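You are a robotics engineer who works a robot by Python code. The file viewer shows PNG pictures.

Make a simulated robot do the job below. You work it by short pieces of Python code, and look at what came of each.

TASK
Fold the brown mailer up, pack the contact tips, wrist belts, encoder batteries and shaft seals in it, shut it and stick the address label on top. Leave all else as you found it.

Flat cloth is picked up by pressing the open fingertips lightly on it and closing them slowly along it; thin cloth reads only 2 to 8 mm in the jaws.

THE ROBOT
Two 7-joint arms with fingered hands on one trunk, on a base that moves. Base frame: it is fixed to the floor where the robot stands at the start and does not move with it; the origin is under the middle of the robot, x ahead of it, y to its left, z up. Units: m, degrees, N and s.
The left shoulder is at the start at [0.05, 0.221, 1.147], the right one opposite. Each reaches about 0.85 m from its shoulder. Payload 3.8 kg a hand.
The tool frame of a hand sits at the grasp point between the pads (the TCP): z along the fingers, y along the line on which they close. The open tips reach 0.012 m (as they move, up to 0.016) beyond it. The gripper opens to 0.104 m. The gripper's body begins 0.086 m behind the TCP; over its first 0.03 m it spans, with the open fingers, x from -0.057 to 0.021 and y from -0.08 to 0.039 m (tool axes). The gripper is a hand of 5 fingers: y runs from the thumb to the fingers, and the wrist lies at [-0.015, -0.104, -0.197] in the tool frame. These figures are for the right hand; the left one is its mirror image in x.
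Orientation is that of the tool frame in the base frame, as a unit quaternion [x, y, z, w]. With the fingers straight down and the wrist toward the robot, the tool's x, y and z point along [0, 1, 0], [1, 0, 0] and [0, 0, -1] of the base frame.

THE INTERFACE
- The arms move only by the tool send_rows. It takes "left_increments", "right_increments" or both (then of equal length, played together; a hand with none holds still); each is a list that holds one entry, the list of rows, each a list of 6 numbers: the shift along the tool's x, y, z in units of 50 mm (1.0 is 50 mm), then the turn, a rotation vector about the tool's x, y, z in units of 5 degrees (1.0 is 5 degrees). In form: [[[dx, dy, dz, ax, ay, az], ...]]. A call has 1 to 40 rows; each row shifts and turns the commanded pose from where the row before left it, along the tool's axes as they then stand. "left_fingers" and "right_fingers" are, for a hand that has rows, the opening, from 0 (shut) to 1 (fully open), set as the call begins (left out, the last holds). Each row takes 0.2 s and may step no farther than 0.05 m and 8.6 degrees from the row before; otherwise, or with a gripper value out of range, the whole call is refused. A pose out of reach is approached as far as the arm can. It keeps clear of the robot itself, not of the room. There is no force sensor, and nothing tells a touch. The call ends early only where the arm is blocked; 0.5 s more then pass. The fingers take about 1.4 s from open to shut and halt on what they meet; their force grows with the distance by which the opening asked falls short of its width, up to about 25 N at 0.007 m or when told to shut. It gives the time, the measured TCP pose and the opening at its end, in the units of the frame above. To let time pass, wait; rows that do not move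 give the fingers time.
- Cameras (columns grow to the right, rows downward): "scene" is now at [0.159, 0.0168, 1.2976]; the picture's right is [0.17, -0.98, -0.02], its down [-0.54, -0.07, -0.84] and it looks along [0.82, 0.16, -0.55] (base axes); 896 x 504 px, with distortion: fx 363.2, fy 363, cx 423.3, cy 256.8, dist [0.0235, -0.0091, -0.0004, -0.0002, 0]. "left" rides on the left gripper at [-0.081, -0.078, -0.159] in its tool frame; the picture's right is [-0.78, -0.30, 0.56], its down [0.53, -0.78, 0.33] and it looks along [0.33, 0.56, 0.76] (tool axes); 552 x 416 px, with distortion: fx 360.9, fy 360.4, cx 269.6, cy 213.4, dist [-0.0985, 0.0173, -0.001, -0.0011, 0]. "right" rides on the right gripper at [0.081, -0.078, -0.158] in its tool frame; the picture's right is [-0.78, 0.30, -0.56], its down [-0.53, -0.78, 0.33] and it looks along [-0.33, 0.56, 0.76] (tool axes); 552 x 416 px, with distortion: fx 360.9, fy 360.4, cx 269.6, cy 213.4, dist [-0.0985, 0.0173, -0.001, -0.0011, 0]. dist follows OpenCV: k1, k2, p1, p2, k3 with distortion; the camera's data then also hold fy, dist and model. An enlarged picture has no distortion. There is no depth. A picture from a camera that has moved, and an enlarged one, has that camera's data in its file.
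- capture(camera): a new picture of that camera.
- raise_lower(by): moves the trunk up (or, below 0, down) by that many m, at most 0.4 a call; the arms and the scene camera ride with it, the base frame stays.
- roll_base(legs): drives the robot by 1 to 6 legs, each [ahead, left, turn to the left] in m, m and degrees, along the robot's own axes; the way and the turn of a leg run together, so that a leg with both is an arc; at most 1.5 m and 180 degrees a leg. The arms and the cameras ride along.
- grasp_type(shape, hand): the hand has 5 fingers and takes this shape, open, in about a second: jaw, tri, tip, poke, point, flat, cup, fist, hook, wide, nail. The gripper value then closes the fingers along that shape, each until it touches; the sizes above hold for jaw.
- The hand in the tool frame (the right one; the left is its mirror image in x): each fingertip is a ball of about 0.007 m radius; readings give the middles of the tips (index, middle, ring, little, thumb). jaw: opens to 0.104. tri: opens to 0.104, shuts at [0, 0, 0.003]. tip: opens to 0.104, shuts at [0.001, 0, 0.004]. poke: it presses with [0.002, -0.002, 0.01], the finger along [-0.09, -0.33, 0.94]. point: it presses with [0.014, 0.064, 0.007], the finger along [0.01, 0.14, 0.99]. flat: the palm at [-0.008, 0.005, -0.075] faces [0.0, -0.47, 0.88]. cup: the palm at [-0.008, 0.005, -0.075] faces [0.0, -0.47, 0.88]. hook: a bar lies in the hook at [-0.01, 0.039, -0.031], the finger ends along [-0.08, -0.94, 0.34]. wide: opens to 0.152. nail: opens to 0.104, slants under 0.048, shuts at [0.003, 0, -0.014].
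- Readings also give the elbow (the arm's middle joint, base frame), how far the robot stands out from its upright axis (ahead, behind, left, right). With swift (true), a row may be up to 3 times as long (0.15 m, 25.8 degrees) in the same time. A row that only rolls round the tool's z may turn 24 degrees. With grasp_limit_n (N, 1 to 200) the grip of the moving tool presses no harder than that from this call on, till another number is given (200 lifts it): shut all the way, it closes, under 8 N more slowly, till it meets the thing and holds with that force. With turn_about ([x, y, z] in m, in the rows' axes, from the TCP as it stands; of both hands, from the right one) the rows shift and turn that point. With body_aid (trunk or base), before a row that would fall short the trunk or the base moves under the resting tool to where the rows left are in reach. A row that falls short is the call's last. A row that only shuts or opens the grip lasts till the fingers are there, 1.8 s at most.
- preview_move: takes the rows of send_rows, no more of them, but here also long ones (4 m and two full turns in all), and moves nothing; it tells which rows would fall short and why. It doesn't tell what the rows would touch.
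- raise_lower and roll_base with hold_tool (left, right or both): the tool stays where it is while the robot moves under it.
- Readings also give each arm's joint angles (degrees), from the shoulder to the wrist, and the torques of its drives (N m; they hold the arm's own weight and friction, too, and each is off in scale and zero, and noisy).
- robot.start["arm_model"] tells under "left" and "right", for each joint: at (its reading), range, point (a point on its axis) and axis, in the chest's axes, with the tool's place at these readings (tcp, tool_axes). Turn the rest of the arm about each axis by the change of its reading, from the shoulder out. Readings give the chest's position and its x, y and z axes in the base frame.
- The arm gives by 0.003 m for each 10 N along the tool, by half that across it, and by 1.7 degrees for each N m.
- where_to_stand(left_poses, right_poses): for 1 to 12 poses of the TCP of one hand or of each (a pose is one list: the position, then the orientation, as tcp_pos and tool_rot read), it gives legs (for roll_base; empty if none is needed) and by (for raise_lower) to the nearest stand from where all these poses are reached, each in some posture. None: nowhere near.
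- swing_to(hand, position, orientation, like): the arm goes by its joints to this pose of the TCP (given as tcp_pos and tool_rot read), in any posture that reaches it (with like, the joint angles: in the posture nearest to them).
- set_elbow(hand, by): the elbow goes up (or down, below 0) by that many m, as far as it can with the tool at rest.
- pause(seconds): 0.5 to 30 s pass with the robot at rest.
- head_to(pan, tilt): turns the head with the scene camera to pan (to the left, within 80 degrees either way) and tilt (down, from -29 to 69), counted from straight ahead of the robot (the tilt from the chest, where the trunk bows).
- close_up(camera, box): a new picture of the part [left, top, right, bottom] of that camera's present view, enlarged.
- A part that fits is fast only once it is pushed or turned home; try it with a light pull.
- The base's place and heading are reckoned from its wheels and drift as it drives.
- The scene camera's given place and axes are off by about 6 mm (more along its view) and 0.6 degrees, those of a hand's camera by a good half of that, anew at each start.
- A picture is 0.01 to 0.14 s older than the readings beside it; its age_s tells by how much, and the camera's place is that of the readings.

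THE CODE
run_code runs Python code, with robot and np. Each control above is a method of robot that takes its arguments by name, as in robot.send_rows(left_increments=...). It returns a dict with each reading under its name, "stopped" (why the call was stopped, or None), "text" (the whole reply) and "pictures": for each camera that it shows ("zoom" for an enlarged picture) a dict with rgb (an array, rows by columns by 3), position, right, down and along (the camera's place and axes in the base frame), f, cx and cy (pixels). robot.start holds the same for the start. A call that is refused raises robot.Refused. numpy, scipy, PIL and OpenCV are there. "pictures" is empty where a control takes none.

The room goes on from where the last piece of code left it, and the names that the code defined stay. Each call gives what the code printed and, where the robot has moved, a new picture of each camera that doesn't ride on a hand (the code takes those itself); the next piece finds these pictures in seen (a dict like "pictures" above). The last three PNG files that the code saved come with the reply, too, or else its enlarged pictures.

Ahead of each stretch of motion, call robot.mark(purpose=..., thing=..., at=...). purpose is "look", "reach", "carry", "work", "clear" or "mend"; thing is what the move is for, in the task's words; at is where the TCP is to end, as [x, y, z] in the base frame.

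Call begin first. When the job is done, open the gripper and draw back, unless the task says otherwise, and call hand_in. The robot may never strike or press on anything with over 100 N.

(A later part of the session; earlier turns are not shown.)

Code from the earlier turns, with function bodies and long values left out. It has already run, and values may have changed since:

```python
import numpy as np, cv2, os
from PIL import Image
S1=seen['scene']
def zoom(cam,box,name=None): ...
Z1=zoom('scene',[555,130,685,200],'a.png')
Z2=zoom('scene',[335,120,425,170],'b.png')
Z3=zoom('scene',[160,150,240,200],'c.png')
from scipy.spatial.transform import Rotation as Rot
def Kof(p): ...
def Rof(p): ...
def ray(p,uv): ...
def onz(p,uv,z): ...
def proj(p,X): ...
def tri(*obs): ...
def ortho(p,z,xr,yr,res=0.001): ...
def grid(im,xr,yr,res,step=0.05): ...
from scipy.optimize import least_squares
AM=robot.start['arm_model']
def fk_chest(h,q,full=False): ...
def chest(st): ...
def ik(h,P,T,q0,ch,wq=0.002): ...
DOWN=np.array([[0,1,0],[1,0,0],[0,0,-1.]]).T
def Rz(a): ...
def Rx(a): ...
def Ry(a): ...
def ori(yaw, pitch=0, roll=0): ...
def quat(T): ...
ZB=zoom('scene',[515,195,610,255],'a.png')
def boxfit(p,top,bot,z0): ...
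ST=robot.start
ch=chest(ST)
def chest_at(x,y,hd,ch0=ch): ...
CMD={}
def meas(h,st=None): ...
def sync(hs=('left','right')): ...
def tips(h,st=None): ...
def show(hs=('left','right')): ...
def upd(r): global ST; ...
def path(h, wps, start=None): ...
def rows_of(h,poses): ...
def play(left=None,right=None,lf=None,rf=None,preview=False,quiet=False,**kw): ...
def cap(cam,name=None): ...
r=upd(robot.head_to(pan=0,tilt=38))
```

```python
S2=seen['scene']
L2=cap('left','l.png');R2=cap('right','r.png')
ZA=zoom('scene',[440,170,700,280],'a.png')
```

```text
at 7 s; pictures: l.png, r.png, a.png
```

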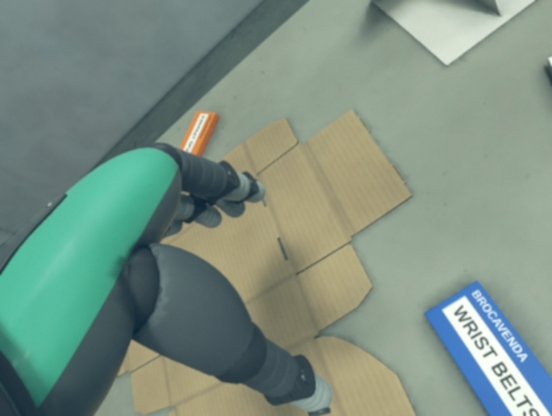

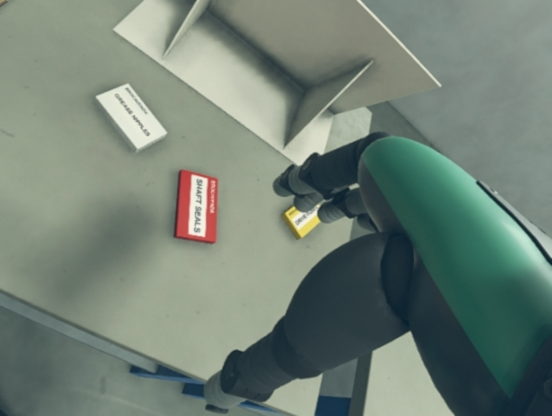

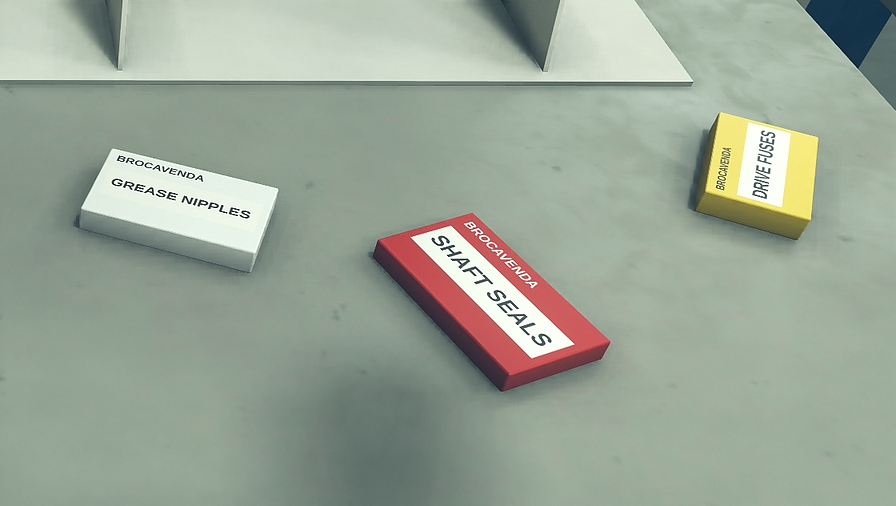

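```python
ZR2=zoom('right',[150,150,260,255],'r.png');ZL2=zoom('left',[330,250,552,416],'l.png');ZB2=zoom('scene',[270,235,400,340],'a.png')
```

```text
at 7 s; pictures: r.png, l.png, a.png
```

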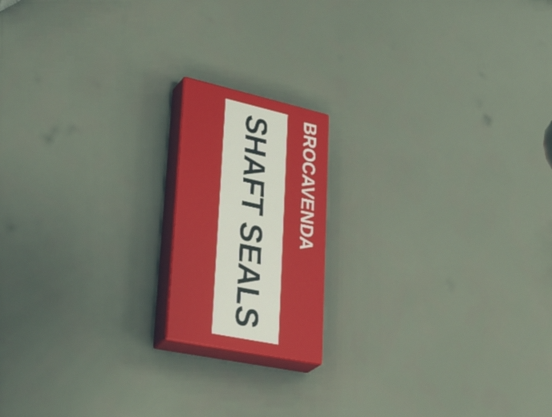

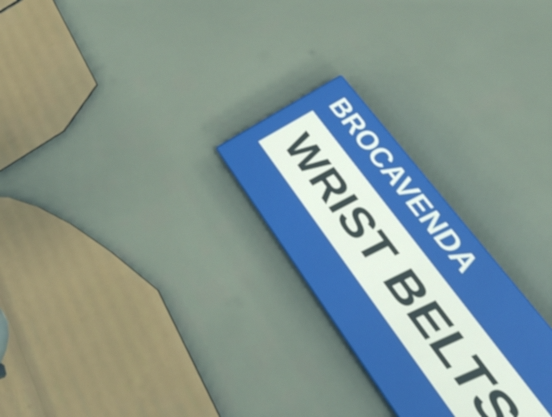

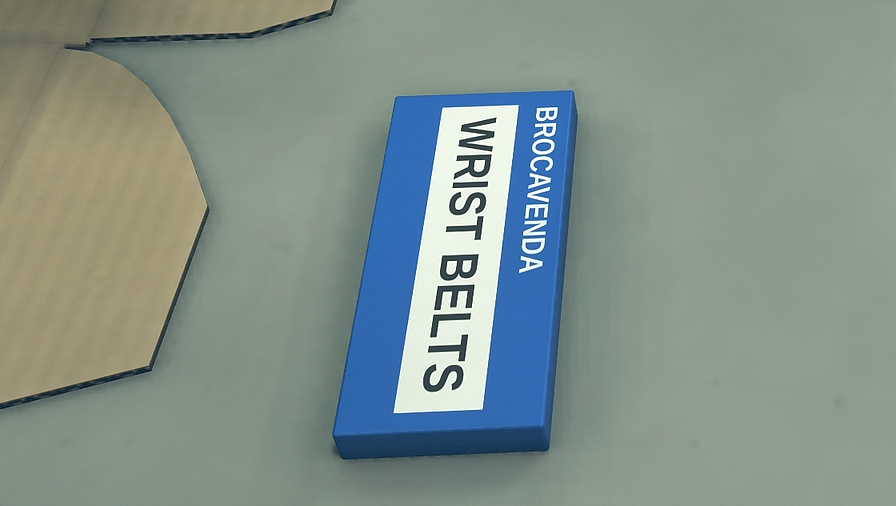

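```python
seal_S=[(410,237),(452,225),(575,344),(532,358)]
seal_R=[(224,98),(288,114),(279,345),(211,333)]
for a,b in zip(seal_S,seal_R): print(tri((ZA,a),(ZR2,b)))
belt_S=[(442,107),(519,105),(483,409),(393,413)];belt_L=[(258,141),(313,110)]
for a,b in zip(belt_S,belt_L): print(tri((ZB2,a),(ZL2,b)))
boxfit(ZA,[(472,212),(611,341),(506,376),(377,240)],(2,(503,391)),0.872)
boxfit(ZB2,[(396,96),(573,90),(545,426),(332,435)],(2,(549,449)),0.872)
print(onz(ZR2,[(184,76),(329,115),(322,363),(165,338)],0.882).mean(0))
pl=path('left',[((0.598,-0.54,0.97),ori(-83))]);pr=path('right',[((0.72,-0.895,0.97),ori(26))])
print(len(pl),len(pr));play(pl,pr,preview=True);
```

```text
(array([ 0.80006668, -0.88483945,  0.87601617]), [0.0038, 0.0038])
(array([ 0.81262687, -0.90751454,  0.8749053 ]), [0.0041, 0.0041])
(array([ 0.73587588, -0.95003781,  0.86971677]), [0.0024, 0.0024])
(array([ 0.72305362, -0.92706392,  0.87196441]), [0.0025, 0.0025])
(array([ 0.66952841, -0.53379584,  0.88755476]), [0.0011, 0.0011])
(array([ 0.67320081, -0.55725733,  0.88660972]), [0.0009, 0.0009])
h 0.0085 ctr [ 0.7566 -0.9147  0.8805] sides [0.0966, 0.0573, 0.0963, 0.056] ang [-153.8, 116.5, 25.4, -63.2]
h 0.011 ctr [ 0.6191 -0.5534  0.883 ] sides [0.0555, 0.1255, 0.0562, 0.1257] ang [-82.6, -172.0, 97.5, 7.7]
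[ 0.7654632  -0.91404139  0.882     ]
12 6
every row is in reach
left fingertips at the last pose, as now bent (base frame): [[0.599, -0.599, 0.968], [0.616, -0.597, 0.967], [0.633, -0.596, 0.971], [0.648, -0.592, 0.99], [0.591, -0.482, 0.969]]
right fingertips at the last pose, as now bent (base frame): [[0.768, -0.864, 0.968], [0.776, -0.879, 0.967], [0.784, -0.895, 0.971], [0.788, -0.909, 0.99], [0.665, -0.921, 0.969]]
at 7 s; pictures: scene
```

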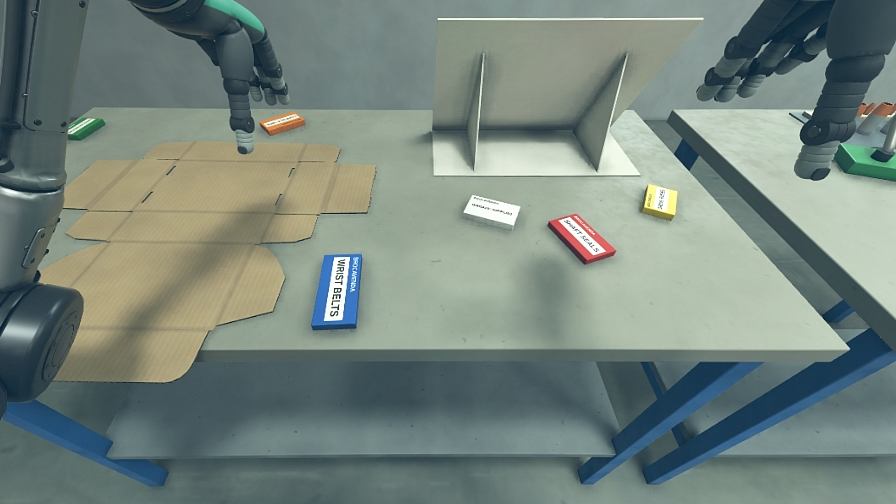

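```python
robot.mark(purpose='reach',thing='shaft seals and wrist belts',at=[0.755,-0.915,0.96])
upd(robot.grasp_type(shape='wide',hand='right'))
pl=path('left',[((0.612,-0.552,0.96),ori(-82.5))]);pr=path('right',[((0.755,-0.915,0.96),ori(26),0.024)])
play(pl,pr,lf=0.8,rf=0.82)
print(ST['right_fingertips'],ST['left_fingertips'])
L3=cap('left','l.png');R3=cap('right','r.png')
```

```text
left [ 0.614  -0.5521  0.9602] err mm [ 2.  -0.1  0.2] 0.1deg gap 0.0846 q [ 52  35 -27 105  83 -97 -40] elb [ 0.36 -0.32  0.99]
right [ 0.7543 -0.9151  0.9605] err mm [-0.7 -0.1  0.5] 0.4deg gap 0.1237 q [-38 128  35 100 103 -33  16] elb [ 0.4  -1.13  1.26]
[[0.006, 0.0691, -0.0031], [-0.011, 0.0692, -0.0017], [-0.0279, 0.0698, -0.0063], [-0.0429, 0.0673, -0.0277], [-0.0004, -0.0691, -0.004]] [[-0.0058, 0.0485, 0.0042], [0.0107, 0.0489, 0.0039], [0.0284, 0.05, -0.0001], [0.0419, 0.0503, -0.0145], [-0.0002, -0.0488, 0.0034]]
at 11 s; pictures: scene, l.png, r.png
```

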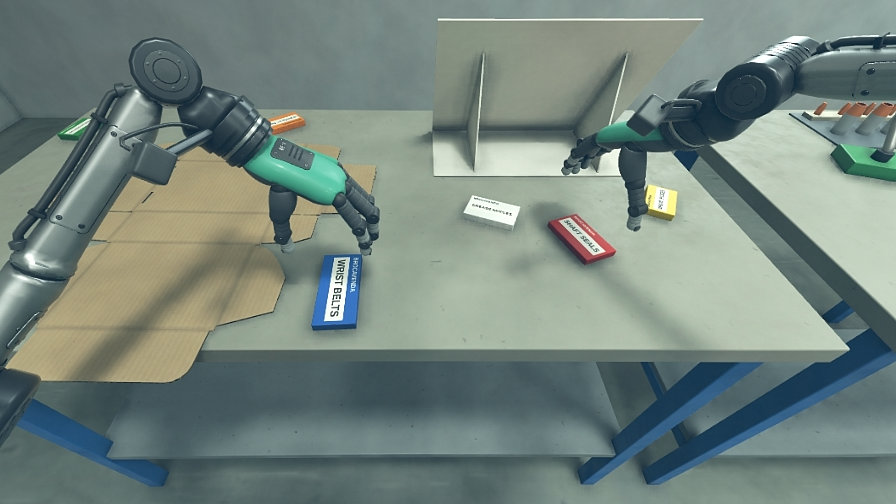

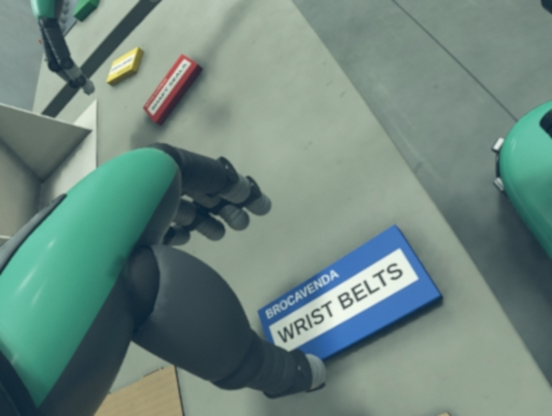

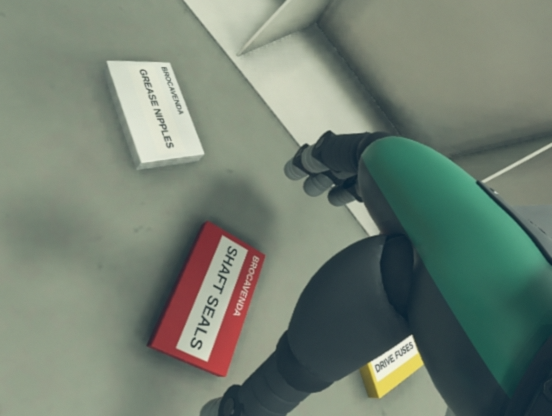

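```python
S3=seen['scene']
ZR3=zoom('right',[110,200,310,400],'r.png');ZL3=zoom('left',[240,200,470,380],'l.png');ZL3b=zoom('left',[90,30,230,135],'a.png')
ZR3b=zoom('right',[80,40,240,180]);
```

```text
at 11 s; pictures: r.png, l.png, a.png
```

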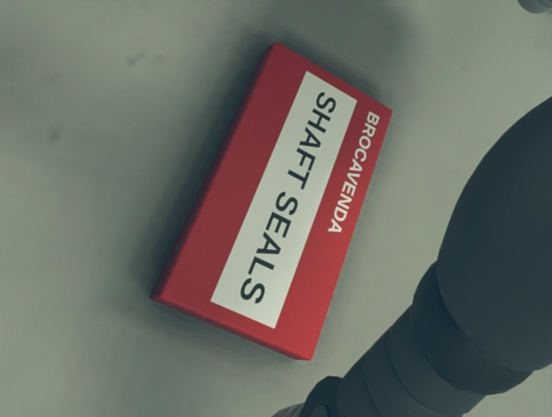

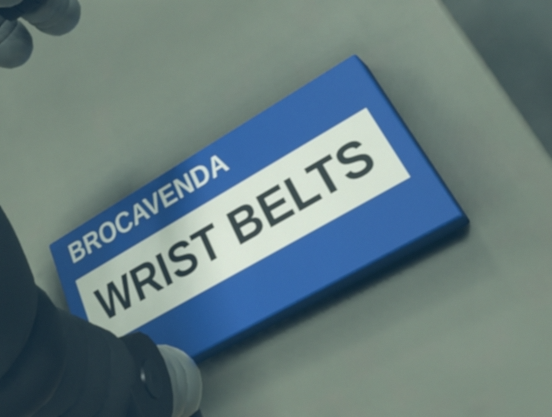

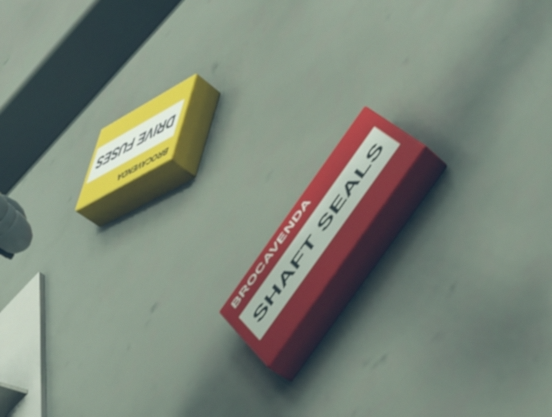

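```python
CAL={'scene':np.zeros(6),'left':np.zeros(6),'right':np.zeros(6)}
def fix(p,cam,c=None):
    c=CAL[cam] if c is None else c
    R=Rof(p);R2_=R@Rot.from_rotvec(c[3:]).as_matrix()
    q=dict(p);q['position']=np.array(p['position'])+R@c[:3];q['right'],q['down'],q['along']=R2_.T
    return q
OBS=[] # (point name, cam, picture, uv)
def add(names,cam,p,uvs):
    for n,uv in zip(names,uvs):
        if uv is not None: OBS.append((n,cam,{k:v for k,v in p.items() if k!='rgb'},np.array(uv,float)))
sn=['s0','s1','s2','s3'];bn=['b0','b1','b2','b3']
add(sn,'scene',ZA,seal_S);add(sn,'right',ZR2,seal_R)
add(sn,'right',ZR3,[(306,70),(357,100),(275,328),(210,301)]);add(sn,'left',ZL3b,[(259,340),(238,317),(374,126),(400,144)])
add(bn,'scene',ZB2,belt_S);add(bn,'left',ZL2,belt_L);add(bn,'left',ZL3,[None,(75,281),(366,107),(410,177)])
# stand plate corner, rib feet, white box corners, blank corners
add(['p0'],'scene',S2,[(433.5,176)]);add(['p0'],'left',L2,[(447,65)]);add(['p0'],'right',R2,[(113.5,29)])
add(['r0'],'scene',ZA,[(120,69)]);add(['r0'],'right',R2,[(164.5,55)]);add(['r0'],'right',R3,[(241,54)])
add(['g0','g1'],'scene',ZA,[(112,148),(279,187)]);add(['g0','g1'],'right',R2,[(126,83),(167,133)]);add(['g0','g1'],'right',R3,[(169,62),(204,154)])
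add(['k0','k1'],'scene',ZB2,[(208,207),(333,12)]);add(['k0','k1'],'left',ZL2,[(159,290),(96,85)])
add(['k2','k3'],'scene',S2,[(376.5,165),(368,212.5)]);add(['k2','k3'],'left',L2,[(353,109.5),(412,196)])
add(['f0'],'scene',ZA,[(719,112)]);add(['f0'],'left',ZL3b,[(76,210)])
KNOWN={}
def bundle(verbose=True):
    names=sorted({o[0] for o in OBS if o[0] not in KNOWN})
    X0=np.array([tri(*[(fix(o[2],o[1]),o[3]) for o in OBS if o[0]==n])[0] for n in names])
    cams=['scene','left','right'];sig=np.array([[.004,.004,.006,.007,.007,.007],[.0025,.0025,.003,.004,.004,.004],[.0025,.0025,.003,.004,.004,.004]])
    def f(x):
        c=x[:18].reshape(3,6);X=dict(zip(names,x[18:].reshape(-1,3)));X.update(KNOWN);r=[(c/sig).ravel()]
        for n,cam,p,uv in OBS:
            q=fix(p,cam,c[cams.index(cam)]);d=np.linalg.norm(X[n]-q['position'])
            s=np.hypot(0.8,p['f']*0.0007/d)
            r.append((proj(q,X[n])-uv)/s)
        return np.concatenate(r)
    s=least_squares(f,np.r_[np.concatenate([CAL[c] for c in cams]),X0.ravel()],loss='soft_l1',x_scale=0.003)
    for i,c in enumerate(cams): CAL[c]=s.x[i*6:i*6+6];print(c,(CAL[c][:3]*1000).round(1),np.degrees(CAL[c][3:]).round(2))
    cov=np.sqrt(np.diag(np.linalg.inv(s.jac.T@s.jac)))
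    X=dict(zip(names,s.x[18:].reshape(-1,3)))
    if verbose:
        for i,n in enumerate(names): print(n,X[n].round(4),(cov[18+3*i:21+3*i]*1000).round(1))
    print('rms',np.sqrt(np.mean(s.fun[18:]**2)).round(2),'max',np.abs(s.fun[18:]).max().round(1),OBS[int(np.argmax(np.abs(s.fun[18:])))//2][:2])
    return X
X=bundle()
```

```text
scene [ 2.5  0.7 -8.8] [ 0.07 -0.46 -0.94]
left [-1.8 -0.1 -0.2] [ 0.02 -0.2   0.11]
right [-1.3  0.1  1.6] [-0.37  0.26 -0.04]
b0 [ 0.6709 -0.5294  0.8828] [1.3 0.9 3.5]
b1 [ 0.6746 -0.5533  0.882 ] [1.1 0.9 3.1]
b2 [ 0.5606 -0.5708  0.8825] [1.  1.2 3.2]
b3 [ 0.557  -0.5469  0.8825] [1.  1.1 3.3]
f0 [ 0.9211 -1.0704  0.882 ] [3.9 4.3 3.7]
g0 [ 0.8525 -0.7386  0.8825] [2.9 1.8 3.2]
g1 [ 0.8263 -0.8236  0.8837] [2.9 2.  3.4]
k0 [ 0.6314 -0.4647  0.8721] [1.1 1.  3.7]
k1 [ 0.7218 -0.4744  0.8715] [1.9 1.3 4.1]
k2 [ 0.9436 -0.5421  0.8758] [6.6 1.8 6.5]
k3 [ 0.7946 -0.5537  0.872 ] [3.4 1.4 5.2]
p0 [ 0.9246 -0.663   0.8726] [3.7 1.7 4.1]
r0 [ 0.9509 -0.7438  0.87  ] [4.3 2.  3.7]
s0 [ 0.7977 -0.8852  0.8805] [2.  2.3 2.9]
s1 [ 0.8093 -0.9073  0.8804] [2.1 2.4 2.9]
s2 [ 0.7303 -0.9482  0.8804] [1.9 2.6 2.9]
s3 [ 0.7189 -0.9265  0.8804] [1.8 2.4 2.8]
rms 0.61 max 3.9 ('r0', 'right')
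at 11 s; pictures: none, as the robot has not moved
```

```python
ZT=0.870
Tl=ori(-81.3);Tr=ori(27.5)
Pl=np.array([0.6158,-0.5501,0.882])-0.005*Tl[:,0];Pr=np.array([0.764,-0.917,0.880])+0.005*Tr[:,0]
robot.mark(purpose='reach',thing='shaft seals and wrist belts',at=list(Pr))
pl=path('left',[(Pl+[0,0,0.02],Tl,0.03),(Pl,Tl,0.007)]);pr=path('right',[(Pr+[0,0,0.02],Tr,0.03),(Pr,Tr,0.007)])
play(pl,pr)
print(tips('left').round(4),tips('right').round(4))
print(ST['right_fingertips'],ST['left_fingertips'])
L4=cap('left','l.png');R4=cap('right','r.png')
```

```text
left [ 0.6117 -0.5523  0.8811] err mm [ 0.8 -1.4 -0.9] 0.1deg gap 0.0847 q [ 42  36 -28 104  78 -89 -45] elb [ 0.33 -0.31  0.96]
right [ 0.7607 -0.9136  0.8816] err mm [-1.  -1.   1.6] 0.2deg gap 0.1237 q [-49 132  33  96  98 -22  19] elb [ 0.43 -1.12  1.24]
[[ 0.6134 -0.6011  0.8769]
 [ 0.6298 -0.599   0.8772]
 [ 0.6474 -0.5973  0.8812]
 [ 0.6608 -0.5956  0.8956]
 [ 0.604  -0.5041  0.8777]] [[ 0.8193 -0.8765  0.8849]
 [ 0.8272 -0.8915  0.8835]
 [ 0.8355 -0.9062  0.8881]
 [ 0.8401 -0.9208  0.9094]
 [ 0.6995 -0.9458  0.8854]]
[[0.006, 0.0691, -0.0031], [-0.011, 0.0692, -0.0017], [-0.0279, 0.0698, -0.0063], [-0.0429, 0.0673, -0.0277], [-0.0004, -0.0691, -0.004]] [[-0.0058, 0.0485, 0.0042], [0.0107, 0.0489, 0.0039], [0.0284, 0.05, -0.0001], [0.0419, 0.0503, -0.0145], [-0.0002, -0.0488, 0.0034]]
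at 12 s; pictures: scene, l.png, r.png
```

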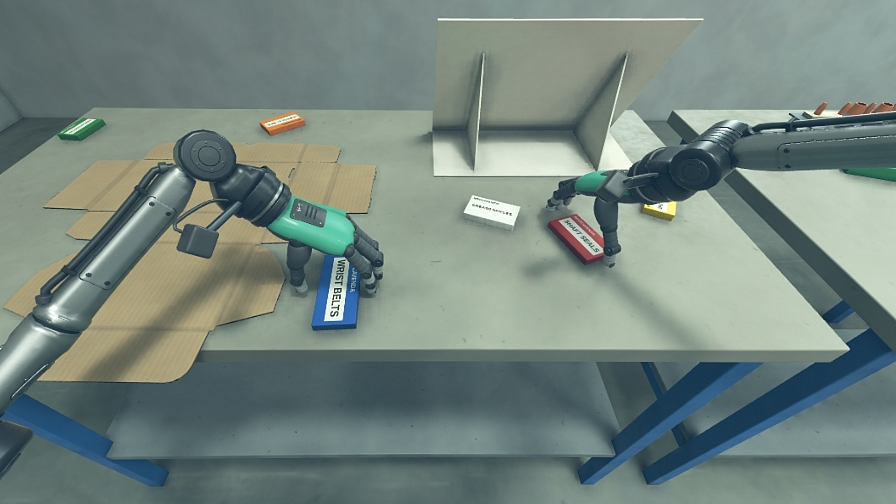

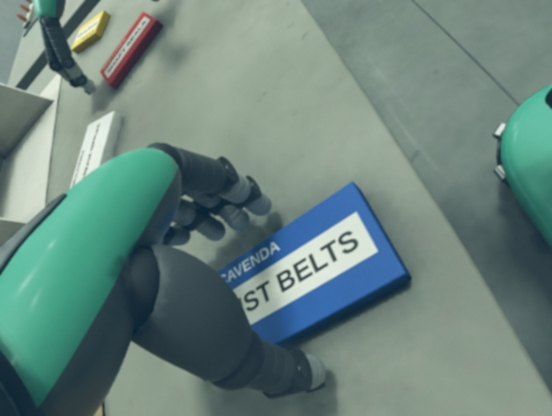

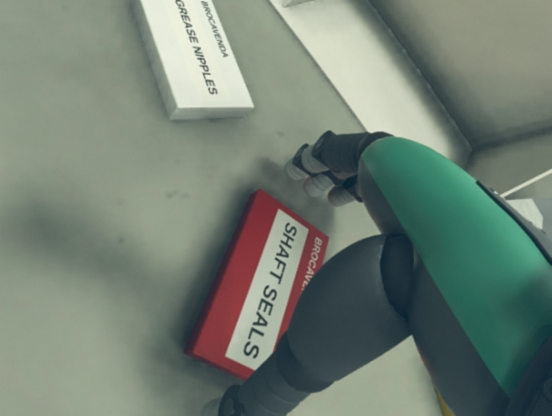

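```python
S4=seen['scene']
Z=zoom('scene',[275,250,395,335],'a.png');Zb=zoom('scene',[530,180,650,280],'b.png')
ZL4=zoom('left',[240,170,470,400],'l.png')
for h,z in(('left',Z),('right',Zb)): print(proj(fix(z,'scene'),tips(h)).round(0))
```

```text
[[676. 257.]
 [680. 203.]
 [686. 137.]
 [684.  58.]
 [266. 253.]]
[[257. 154.]
 [297. 146.]
 [340. 124.]
 [399.  68.]
 [554. 421.]]
at 12 s; pictures: a.png, b.png, l.png
```

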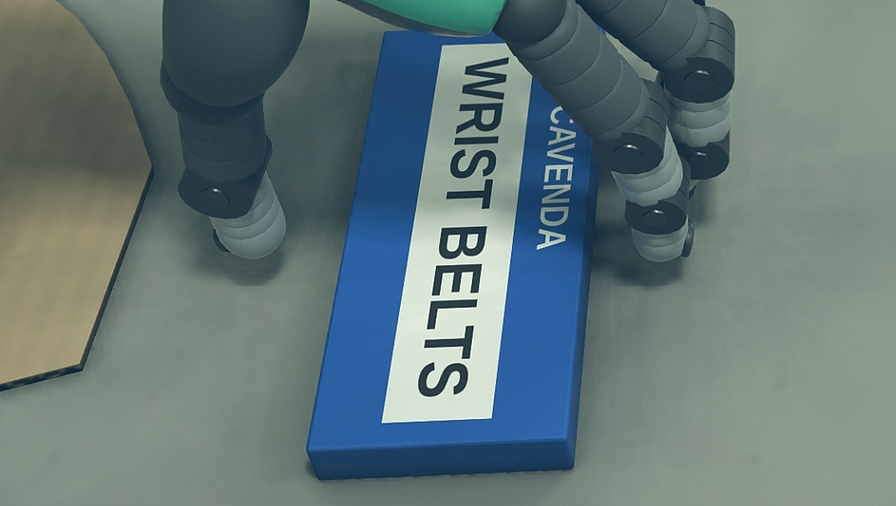

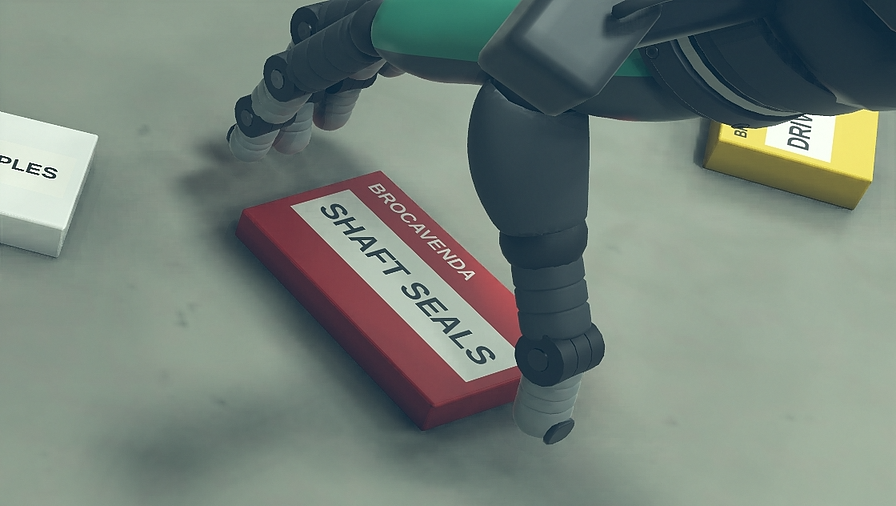

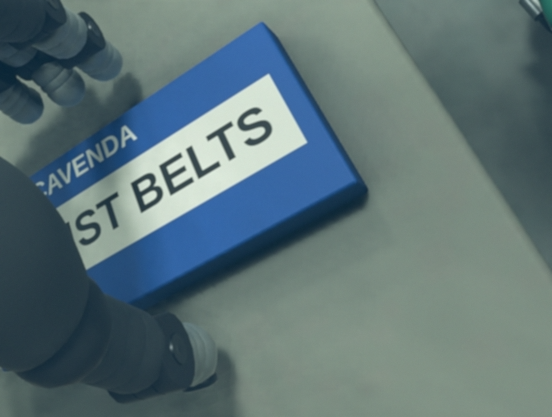

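```python
tl=tips('left');tr=tips('right')
KNOWN.update({'li':tl[0],'lt':tl[4],'ri':tr[0],'rt':tr[4],'lm':tl[1],'lr':tl[2],'rm':tr[1]})
add(['li','lt'],'scene',Z,[(661,236),(256,230)]);add(['ri','rt','rm'],'scene',Zb,[(250,141),(544,412),(291,135)])
print(proj(fix(ZL4,'left'),tl).round(0))
add(['li','lm','lr'],'left',ZL4,[(103,62),(67,88),(23,105)])
add(bn,'left',ZL4,[None,None,(270,73),(308,143)])
add(sn,'right',R4,[(279,208.5),(310,229),None,(225,355)])
X=bundle()
```

```text
[[113.  68.]
 [ 78.  91.]
 [ 35. 111.]
 [-19. 118.]
 [200. 354.]]
scene [ 6.5  4.4 -9.5] [-0.03 -0.59 -1.17]
left [1.7 1.9 3.2] [ 0.14 -0.23 -0.02]
right [-1.3  4.1  4.5] [-0.32  0.43 -0.21]
b0 [ 0.6719 -0.53    0.8742] [1.  0.7 1.8]
b1 [ 0.6757 -0.5542  0.8735] [0.8 0.5 1.5]
b2 [ 0.5604 -0.5724  0.8734] [0.7 0.7 1.5]
b3 [ 0.5568 -0.548   0.8732] [0.7 0.6 1.6]
f0 [ 0.9243 -1.0754  0.8761] [3.8 3.1 2.6]
g0 [ 0.8546 -0.7411  0.8761] [2.9 0.8 2.6]
g1 [ 0.8288 -0.8271  0.8771] [2.8 0.9 2.6]
k0 [ 0.6319 -0.4645  0.8629] [1.  1.  1.9]
k1 [ 0.7232 -0.4742  0.8626] [1.6 1.1 2.5]
k2 [ 0.9474 -0.5424  0.8675] [6.3 1.5 6.1]
k3 [ 0.7968 -0.5544  0.8636] [3.1 1.2 4.3]
p0 [ 0.9285 -0.6648  0.8643] [3.5 1.1 3.5]
r0 [ 0.9546 -0.7459  0.864 ] [4.3 1.1 3.5]
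s0 [ 0.8004 -0.8898  0.8734] [1.9 1.  1.7]
s1 [ 0.8122 -0.912   0.8734] [2.  1.1 1.8]
s2 [ 0.7321 -0.9534  0.8738] [1.8 1.2 1.8]
s3 [ 0.7204 -0.9315  0.8737] [1.7 1.2 1.7]
rms 0.62 max 3.5 ('r0', 'scene')
at 12 s; pictures: none, as the robot has not moved
```

```python
Pl2=Pl+[0,0,-0.008];Pr2=Pr+[0.003,-0.003,-0.009]
play(path('left',[(Pl2,Tl,0.004)]),path('right',[(Pr2,Tr,0.004)]))
print(tips('left').round(4),tips('right').round(4))
print(ST['right_fingertips'],ST['left_fingertips']);print(ST['left_joint torques'],ST['right_joint torques'])
Z=zoom('scene',[275,250,395,335],'a.png');Zb=zoom('scene',[530,180,650,280],'b.png')
```

```text
left [ 0.6112 -0.5518  0.8751] err mm [ 0.3 -0.9  1.1] 0.1deg gap 0.0847 q [ 41  36 -29 104  78 -89 -46] elb [ 0.33 -0.31  0.96]
right [ 0.7635 -0.9157  0.8708] err mm [-1.2 -0.1 -0.2] 0.2deg gap 0.1237 q [-50 132  33  95  98 -21  18] elb [ 0.43 -1.12  1.23]
[[ 0.6129 -0.6006  0.8709]
 [ 0.6293 -0.5985  0.8712]
 [ 0.6469 -0.5968  0.8752]
 [ 0.6603 -0.5951  0.8896]
 [ 0.6035 -0.5036  0.8717]] [[ 0.8221 -0.8786  0.8741]
 [ 0.83   -0.8936  0.8727]
 [ 0.8383 -0.9083  0.8773]
 [ 0.8429 -0.9229  0.8986]
 [ 0.7023 -0.9479  0.8746]]
[[0.006, 0.0691, -0.0031], [-0.011, 0.0692, -0.0017], [-0.0279, 0.0698, -0.0063], [-0.0429, 0.0673, -0.0277], [-0.0004, -0.0691, -0.004]] [[-0.0058, 0.0485, 0.0042], [0.0107, 0.0489, 0.0039], [0.0284, 0.05, -0.0001], [0.0419, 0.0503, -0.0145], [-0.0002, -0.0488, 0.0034]]
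[10.26, 4.38, 5.13, 3.84, 0.57, 0.86, 0.1] [14.65, 3.81, 7.53, -1.75, -0.03, 0.98, 0.05]
at 13 s; pictures: scene, a.png, b.png
```

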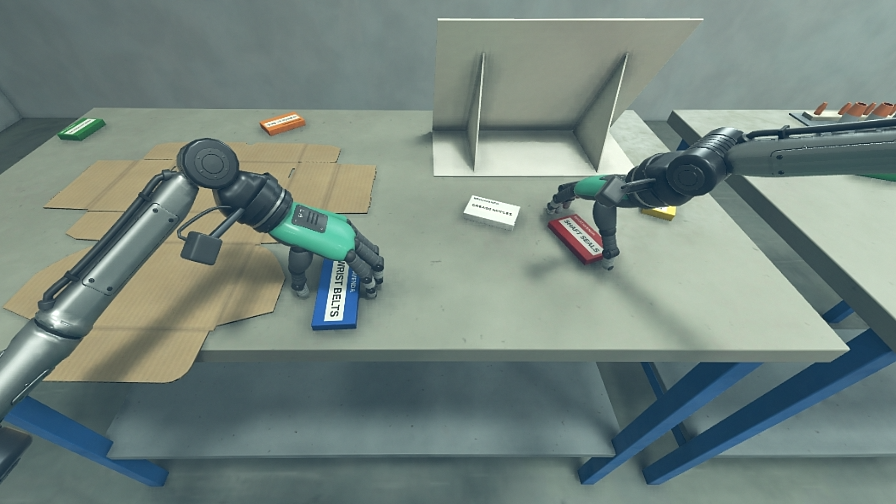

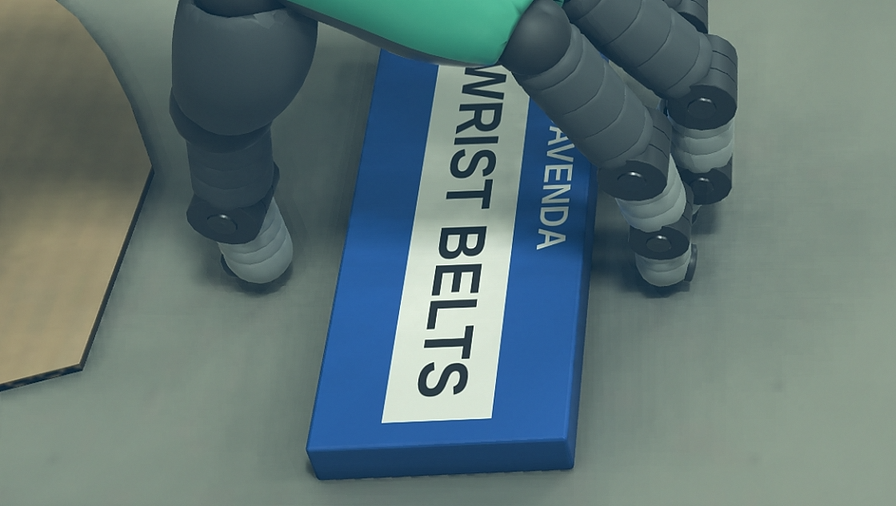

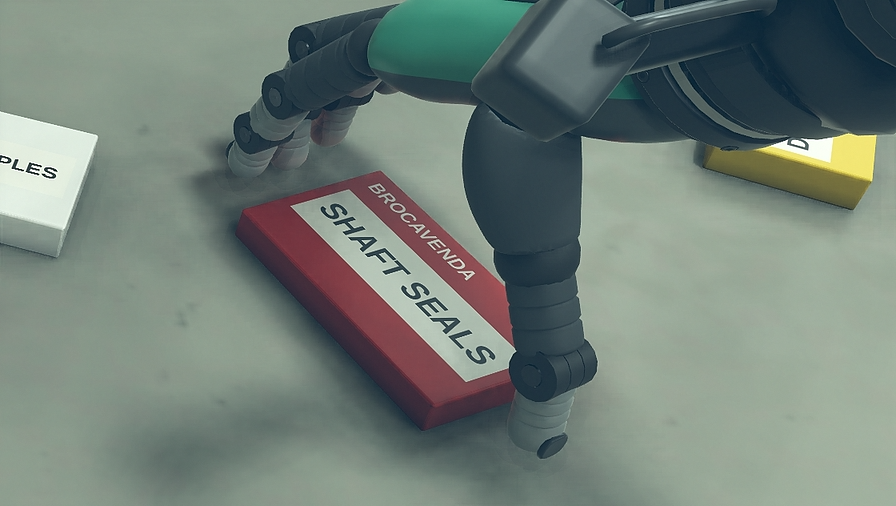

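```python
play(path('left',[(Pl2+[0,0,-0.0015],Tl)]*1),path('right',[(Pr2,Tr)]),lf=0.35,rf=0.5,grasp_limit_n=10)
play([CMD['left']]*2,[CMD['right']]*2)
print(tips('left').round(4),tips('right').round(4))
print(ST['right_fingertips'],ST['left_fingertips'])
Z=zoom('scene',[275,250,395,335],'a.png');Zb=zoom('scene',[530,180,650,280],'b.png')
```

```text
left [ 0.6121 -0.5514  0.8706] err mm [ 1.2 -0.5 -1.9] 0.1deg gap 0.0593 q [ 41  36 -29 104  78 -88 -46] elb [ 0.33 -0.31  0.96]
right [ 0.7636 -0.9156  0.8712] err mm [-1.1 -0.   0.2] 0.3deg gap 0.101 q [-50 132  33  95  98 -21  18] elb [ 0.43 -1.12  1.24]
left [ 0.6121 -0.5515  0.8706] err mm [ 1.2 -0.6 -1.9] 0.2deg gap 0.0511 q [ 41  36 -29 104  78 -88 -46] elb [ 0.33 -0.31  0.96]
right [ 0.7634 -0.9151  0.8722] err mm [-1.3  0.5  1.2] 0.2deg gap 0.0928 q [-50 132  33  95  98 -22  18] elb [ 0.43 -1.11  1.23]
[[ 0.6121 -0.5836  0.8664]
 [ 0.6281 -0.5814  0.8672]
 [ 0.6442 -0.579   0.8703]
 [ 0.6585 -0.5729  0.8823]
 [ 0.6055 -0.5167  0.8672]] [[ 0.8079 -0.8858  0.8686]
 [ 0.8155 -0.9009  0.869 ]
 [ 0.8233 -0.9155  0.8716]
 [ 0.8242 -0.9303  0.8865]
 [ 0.7128 -0.942   0.8711]]
[[0.0055, 0.053, 0.0038], [-0.0114, 0.0528, 0.0034], [-0.028, 0.053, 0.0007], [-0.0415, 0.047, -0.0142], [-0.0006, -0.0573, 0.0009]] [[-0.0049, 0.0317, 0.0043], [0.0113, 0.032, 0.0035], [0.0276, 0.0321, 0.0004], [0.0426, 0.0282, -0.0116], [-0.0013, -0.0354, 0.0033]]
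at 15 s; pictures: scene, a.png, b.png
```

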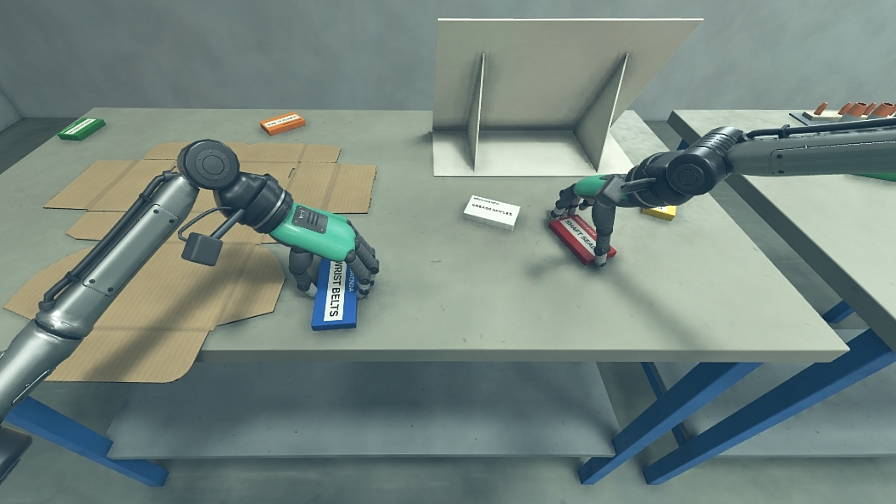

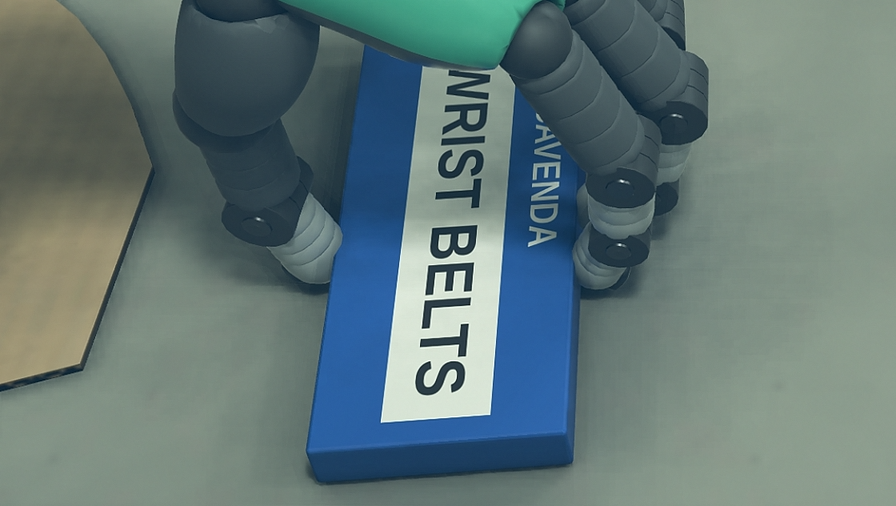

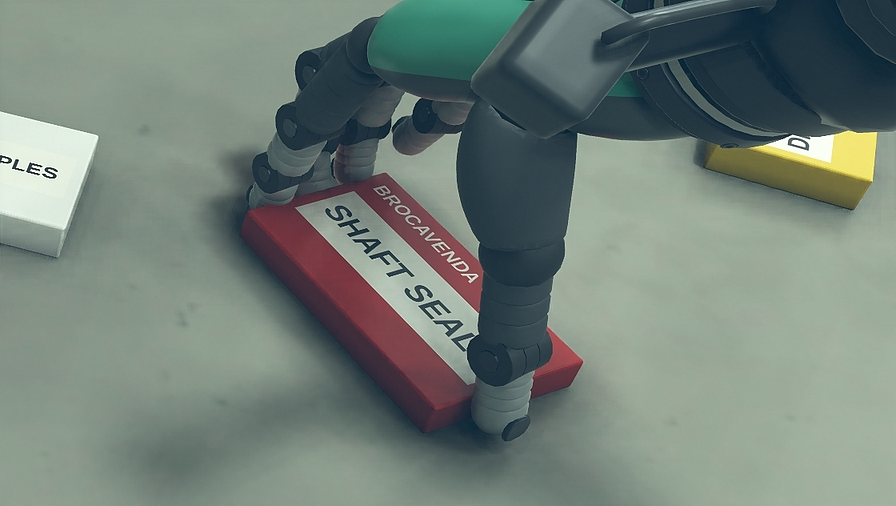

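```python
ZT=0.860
def rb():
    x,y,hd=ST['robot x, y, heading'];return np.array([x,y,0.]),hd
def R2B(p):
    o,hd=rb();return o+Rz(hd)@np.array(p,float)
def B2R(p):
    o,hd=rb();return Rz(-hd)@(np.array(p,float)-o)
o,hd=rb()
robot.mark(purpose='carry',thing='wrist belts and shaft seals',at=list(R2B([0.44,-0.2,1.0])))
pl=path('left',[(CMD['left'][0]+[0,0,0.025],None,0.009),(R2B([0.44,0.22,0.99]),ori(hd-60),0.03)])
pr=path('right',[(CMD['right'][0]+[0,0,0.025],None,0.009),(R2B([0.44,-0.2,0.99]),ori(hd+45),0.035)])
play(pl,pr)
```

```text
left [ 0.575  -0.4564  0.9894] err mm [-0.3 -1.  -0.6] 0.3deg gap 0.0498 q [ 36  53  -8 120  84 -92 -20] elb [ 0.28 -0.25  1.  ]
right [ 0.6086 -0.8733  0.9898] err mm [-1.1  0.7 -0.2] 0.2deg gap 0.0933 q [-22 108  33 127 103 -46   0] elb [ 0.32 -1.19  1.22]
at 17 s; pictures: scene
```

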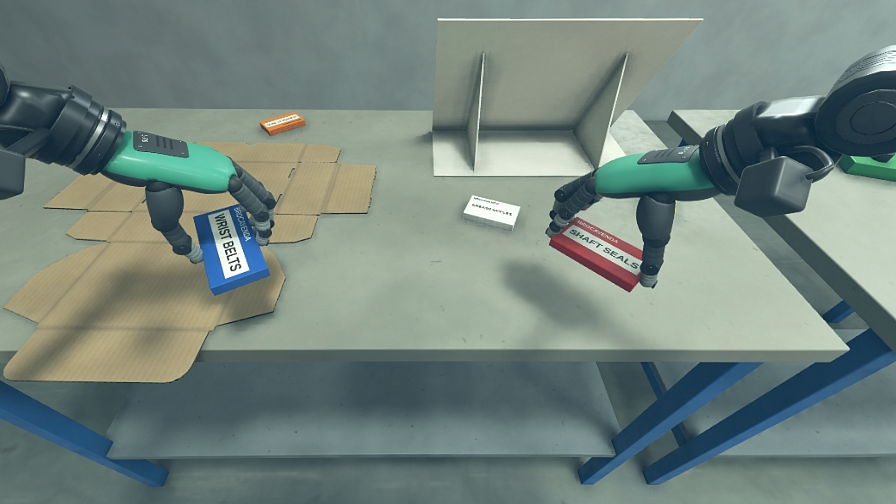

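```python
s2=fix(S2,'scene');s1=fix(S1,'scene')
for nm,p,uv in (('far-left',s2,(93,108)),('far-right',s2,(634,110)),('near-right',s2,(849,349)),('near',s2,(200,350)),('near-left(S1)',s1,(160,404)),('far-left(S1)',s1,(169,159)),('slotL',s2,(160,183)),('slotR',s2,(285,186)),('tips',s2,(283,124)),('batt',s2,(83,128))):
    X_=onz(p,uv,ZT);print(nm,X_.round(3),B2R(X_).round(3))
```

```text
far-left [1.136 0.229 0.86 ] [1.055 0.856 0.86 ]
far-right [ 1.293 -1.16   0.86 ] [ 1.097 -0.541  0.86 ]
near-right [ 0.597 -1.229  0.86 ] [ 0.398 -0.553  0.86 ]
near [ 0.506 -0.4    0.86 ] [0.375 0.281 0.86 ]
near-left(S1) [0.447 0.152 0.86 ] [0.362 0.836 0.86 ]
far-left(S1) [1.146 0.228 0.86 ] [1.065 0.854 0.86 ]
slotL [ 0.845 -0.133  0.86 ] [0.735 0.52  0.86 ]
slotR [ 0.864 -0.376  0.86 ] [0.734 0.275 0.86 ]
tips [ 1.113 -0.278  0.86 ] [0.991 0.353 0.86 ]
batt [1.034 0.176 0.86 ] [0.949 0.811 0.86 ]
at 17 s; pictures: none, as the robot has not moved
```

```python
robot.mark(purpose='carry',thing='wrist belts and shaft seals',at=[1.2,0.06,0.99])
r=upd(robot.roll_base(legs=[[-0.22,0.85,0],[0,0.942,-90],[0,0.695,0],[0,0.942,-90],[0.14,0.40,0]]));sync();print(r['text'])
```

```text
clock: 38.9
left_tcp_pos: [1.1768, -0.443, 0.9882]
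left_tool_rot: [-0.284, 0.959, 0.003, 0.0]
left_finger_gap: 0.0506
left_shape: jaw
left_fingertips: [[-0.0049, 0.0317, 0.0043], [0.011, 0.0309, 0.0038], [0.0279, 0.0311, -0.0002], [0.0426, 0.0282, -0.0116], [-0.0009, -0.0362, 0.0027]]
left_joint angles: [35.9, 52.6, -7.4, 119.8, 84.3, -91.5, -19.9]
left_joint torques: [8.3, 6.4, 5.27, 2.34, 0.32, 1.04, 0.16]
left_elbow: [1.4655, -0.6553, 1.0018]
right_tcp_pos: [1.1573, -0.0255, 0.9902]
right_tool_rot: [0.933, -0.36, 0.001, -0.004]
right_finger_gap: 0.0943
right_shape: wide
right_fingertips: [[0.0057, 0.0529, 0.0042], [-0.0111, 0.0531, 0.0049], [-0.0281, 0.0531, 0.0002], [-0.0415, 0.047, -0.0142], [0.0001, -0.0579, 0.0018]]
right_joint angles: [-21.9, 107.8, 33.0, 126.8, 103.2, -45.6, 0.4]
right_joint torques: [9.23, 6.62, 8.03, -1.3, 0.21, 0.9, -0.01]
right_elbow: [1.4556, 0.2892, 1.2242]
trunk travel left (down, up): [-0.225, 0.231]
robot x, y, heading: [1.6076, -0.2003, -177.1]
stands out: [0.513, 0.36, 0.533, 0.567]
chest position: [1.5919, -0.2024, 1.1528]
chest axes: [[-0.9886, -0.0491, -0.1422], [0.0501, -0.9987, -0.0035], [-0.1418, -0.0105, 0.9898]]
head pan, tilt: [0.0, 37.9]
cut short: leg 2, 4
at 39 s; pictures: scene
```

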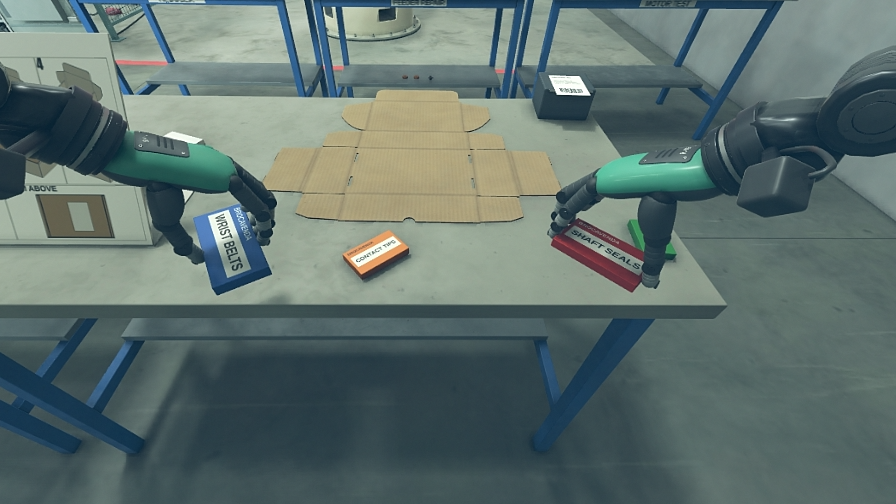

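```python
S5=seen['scene'];s5=fix(S5,'scene')
for nm,uv in (('near-left',(0,304)),('near-right',(726,306)),('far-right',(583,99)),('far-left',(130,96))):
    X_=onz(s5,uv,ZT);print(nm,B2R(X_).round(3))
zoom('scene',[0,20,230,260],'a.png');
```

```text
near-left [0.441 0.586 0.86 ]
near-right [ 0.467 -0.433  0.86 ]
far-right [ 1.168 -0.426  0.86 ]
far-left [1.124 0.799 0.86 ]
at 39 s; pictures: a.png
```

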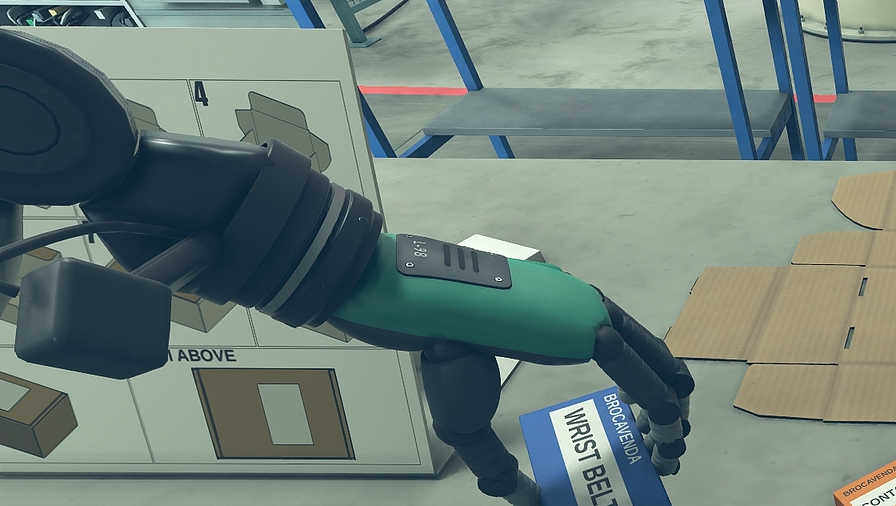

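```python
o,hd=rb()
WO=o.copy();WH=hd+1.8
WR=Rz(WH)
def W2B(p): return WO+WR@np.array(p,float)
def B2W(p): return (np.array(p,float)-WO)@WR
def meas(h,st=None):
    st=st or ST
    return B2W(st[h+'_tcp_pos']),WR.T@Rot.from_quat(st[h+'_tool_rot']).as_matrix()
def chest(st=None):
    st=st or ST
    return B2W(st['chest position']),WR.T@np.array(st['chest axes']).T
def toW(p,cam):
    q=fix(p,cam);q['position']=B2W(q['position'])
    for k in('right','down','along'): q[k]=WR.T@q[k]
    q['cam']=cam;q['raw']={k:v for k,v in p.items() if k!='rgb'}
    return q
def cap(cam,name=None):
    p=robot.capture(camera=cam)['pictures'][cam]
    if name: Image.fromarray(p['rgb']).save(name)
    return toW(p,cam)
def zoom(cam,box,name=None):
    z=robot.close_up(camera=cam,box=[float(b) for b in box])['pictures']['zoom']
    if name: Image.fromarray(z['rgb']).save(name)
    return toW(z,cam)
def mark(purpose,thing,at): robot.mark(purpose=purpose,thing=thing,at=[float(v) for v in W2B(at)])
def show(hs=('left','right')):
    for h in hs:
        P,T=meas(h);e=P-CMD[h][0];ea=np.degrees(Rot.from_matrix(T@CMD[h][1].T).magnitude())
        print(h,P.round(4),'err mm',(e*1000).round(1),'%.1fdeg'%ea,'gap',ST[h+'_finger_gap'],'q',np.round(ST[h+'_joint angles']).astype(int),'elb',B2W(ST[h+'_elbow']).round(2))
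def pose7(P,T): return [float(v) for v in np.r_[W2B(P),Rot.from_matrix(WR@T).as_quat()]]
sync();show()
for x in (0.75,0.8,0.85,0.9,0.95):
    r=robot.where_to_stand(left_poses=[pose7((x,0.15,0.875),ori(-30))],right_poses=[pose7((x,-0.15,0.875),ori(30))]);print(x,r['text'].replace('\n',' '))
s5=toW(S5,'scene')
xr=(0.4,1.25);yr=(-0.5,0.6)
Image.fromarray(grid(ortho(s5,ZT+0.002,xr,yr,0.001),xr,yr,0.001,0.1)).save('a.png')
```

```text
left [0.4492 0.2066 0.9882] err mm [0. 0. 0.] 0.0deg gap 0.0506 q [ 36  53  -7 120  84 -92 -20] elb [0.18 0.44 1.  ]
right [ 0.4345 -0.2111  0.9902] err mm [0. 0. 0.] 0.0deg gap 0.0943 q [-22 108  33 127 103 -46   0] elb [ 0.11 -0.5   1.22]
0.75 legs: [[0.15, 0.0, 0.0]] by: 0.0
0.8 legs: [[0.15, 0.0, 0.0]] by: -0.1
0.85 legs: [[0.225, 0.0, 0.0]] by: 0.0
0.9 legs: [[0.3, 0.0, 0.0]] by: 0.0
0.95 legs: [[0.3, 0.0, 0.0]] by: 0.0
at 39 s; pictures: scene, a.png
```

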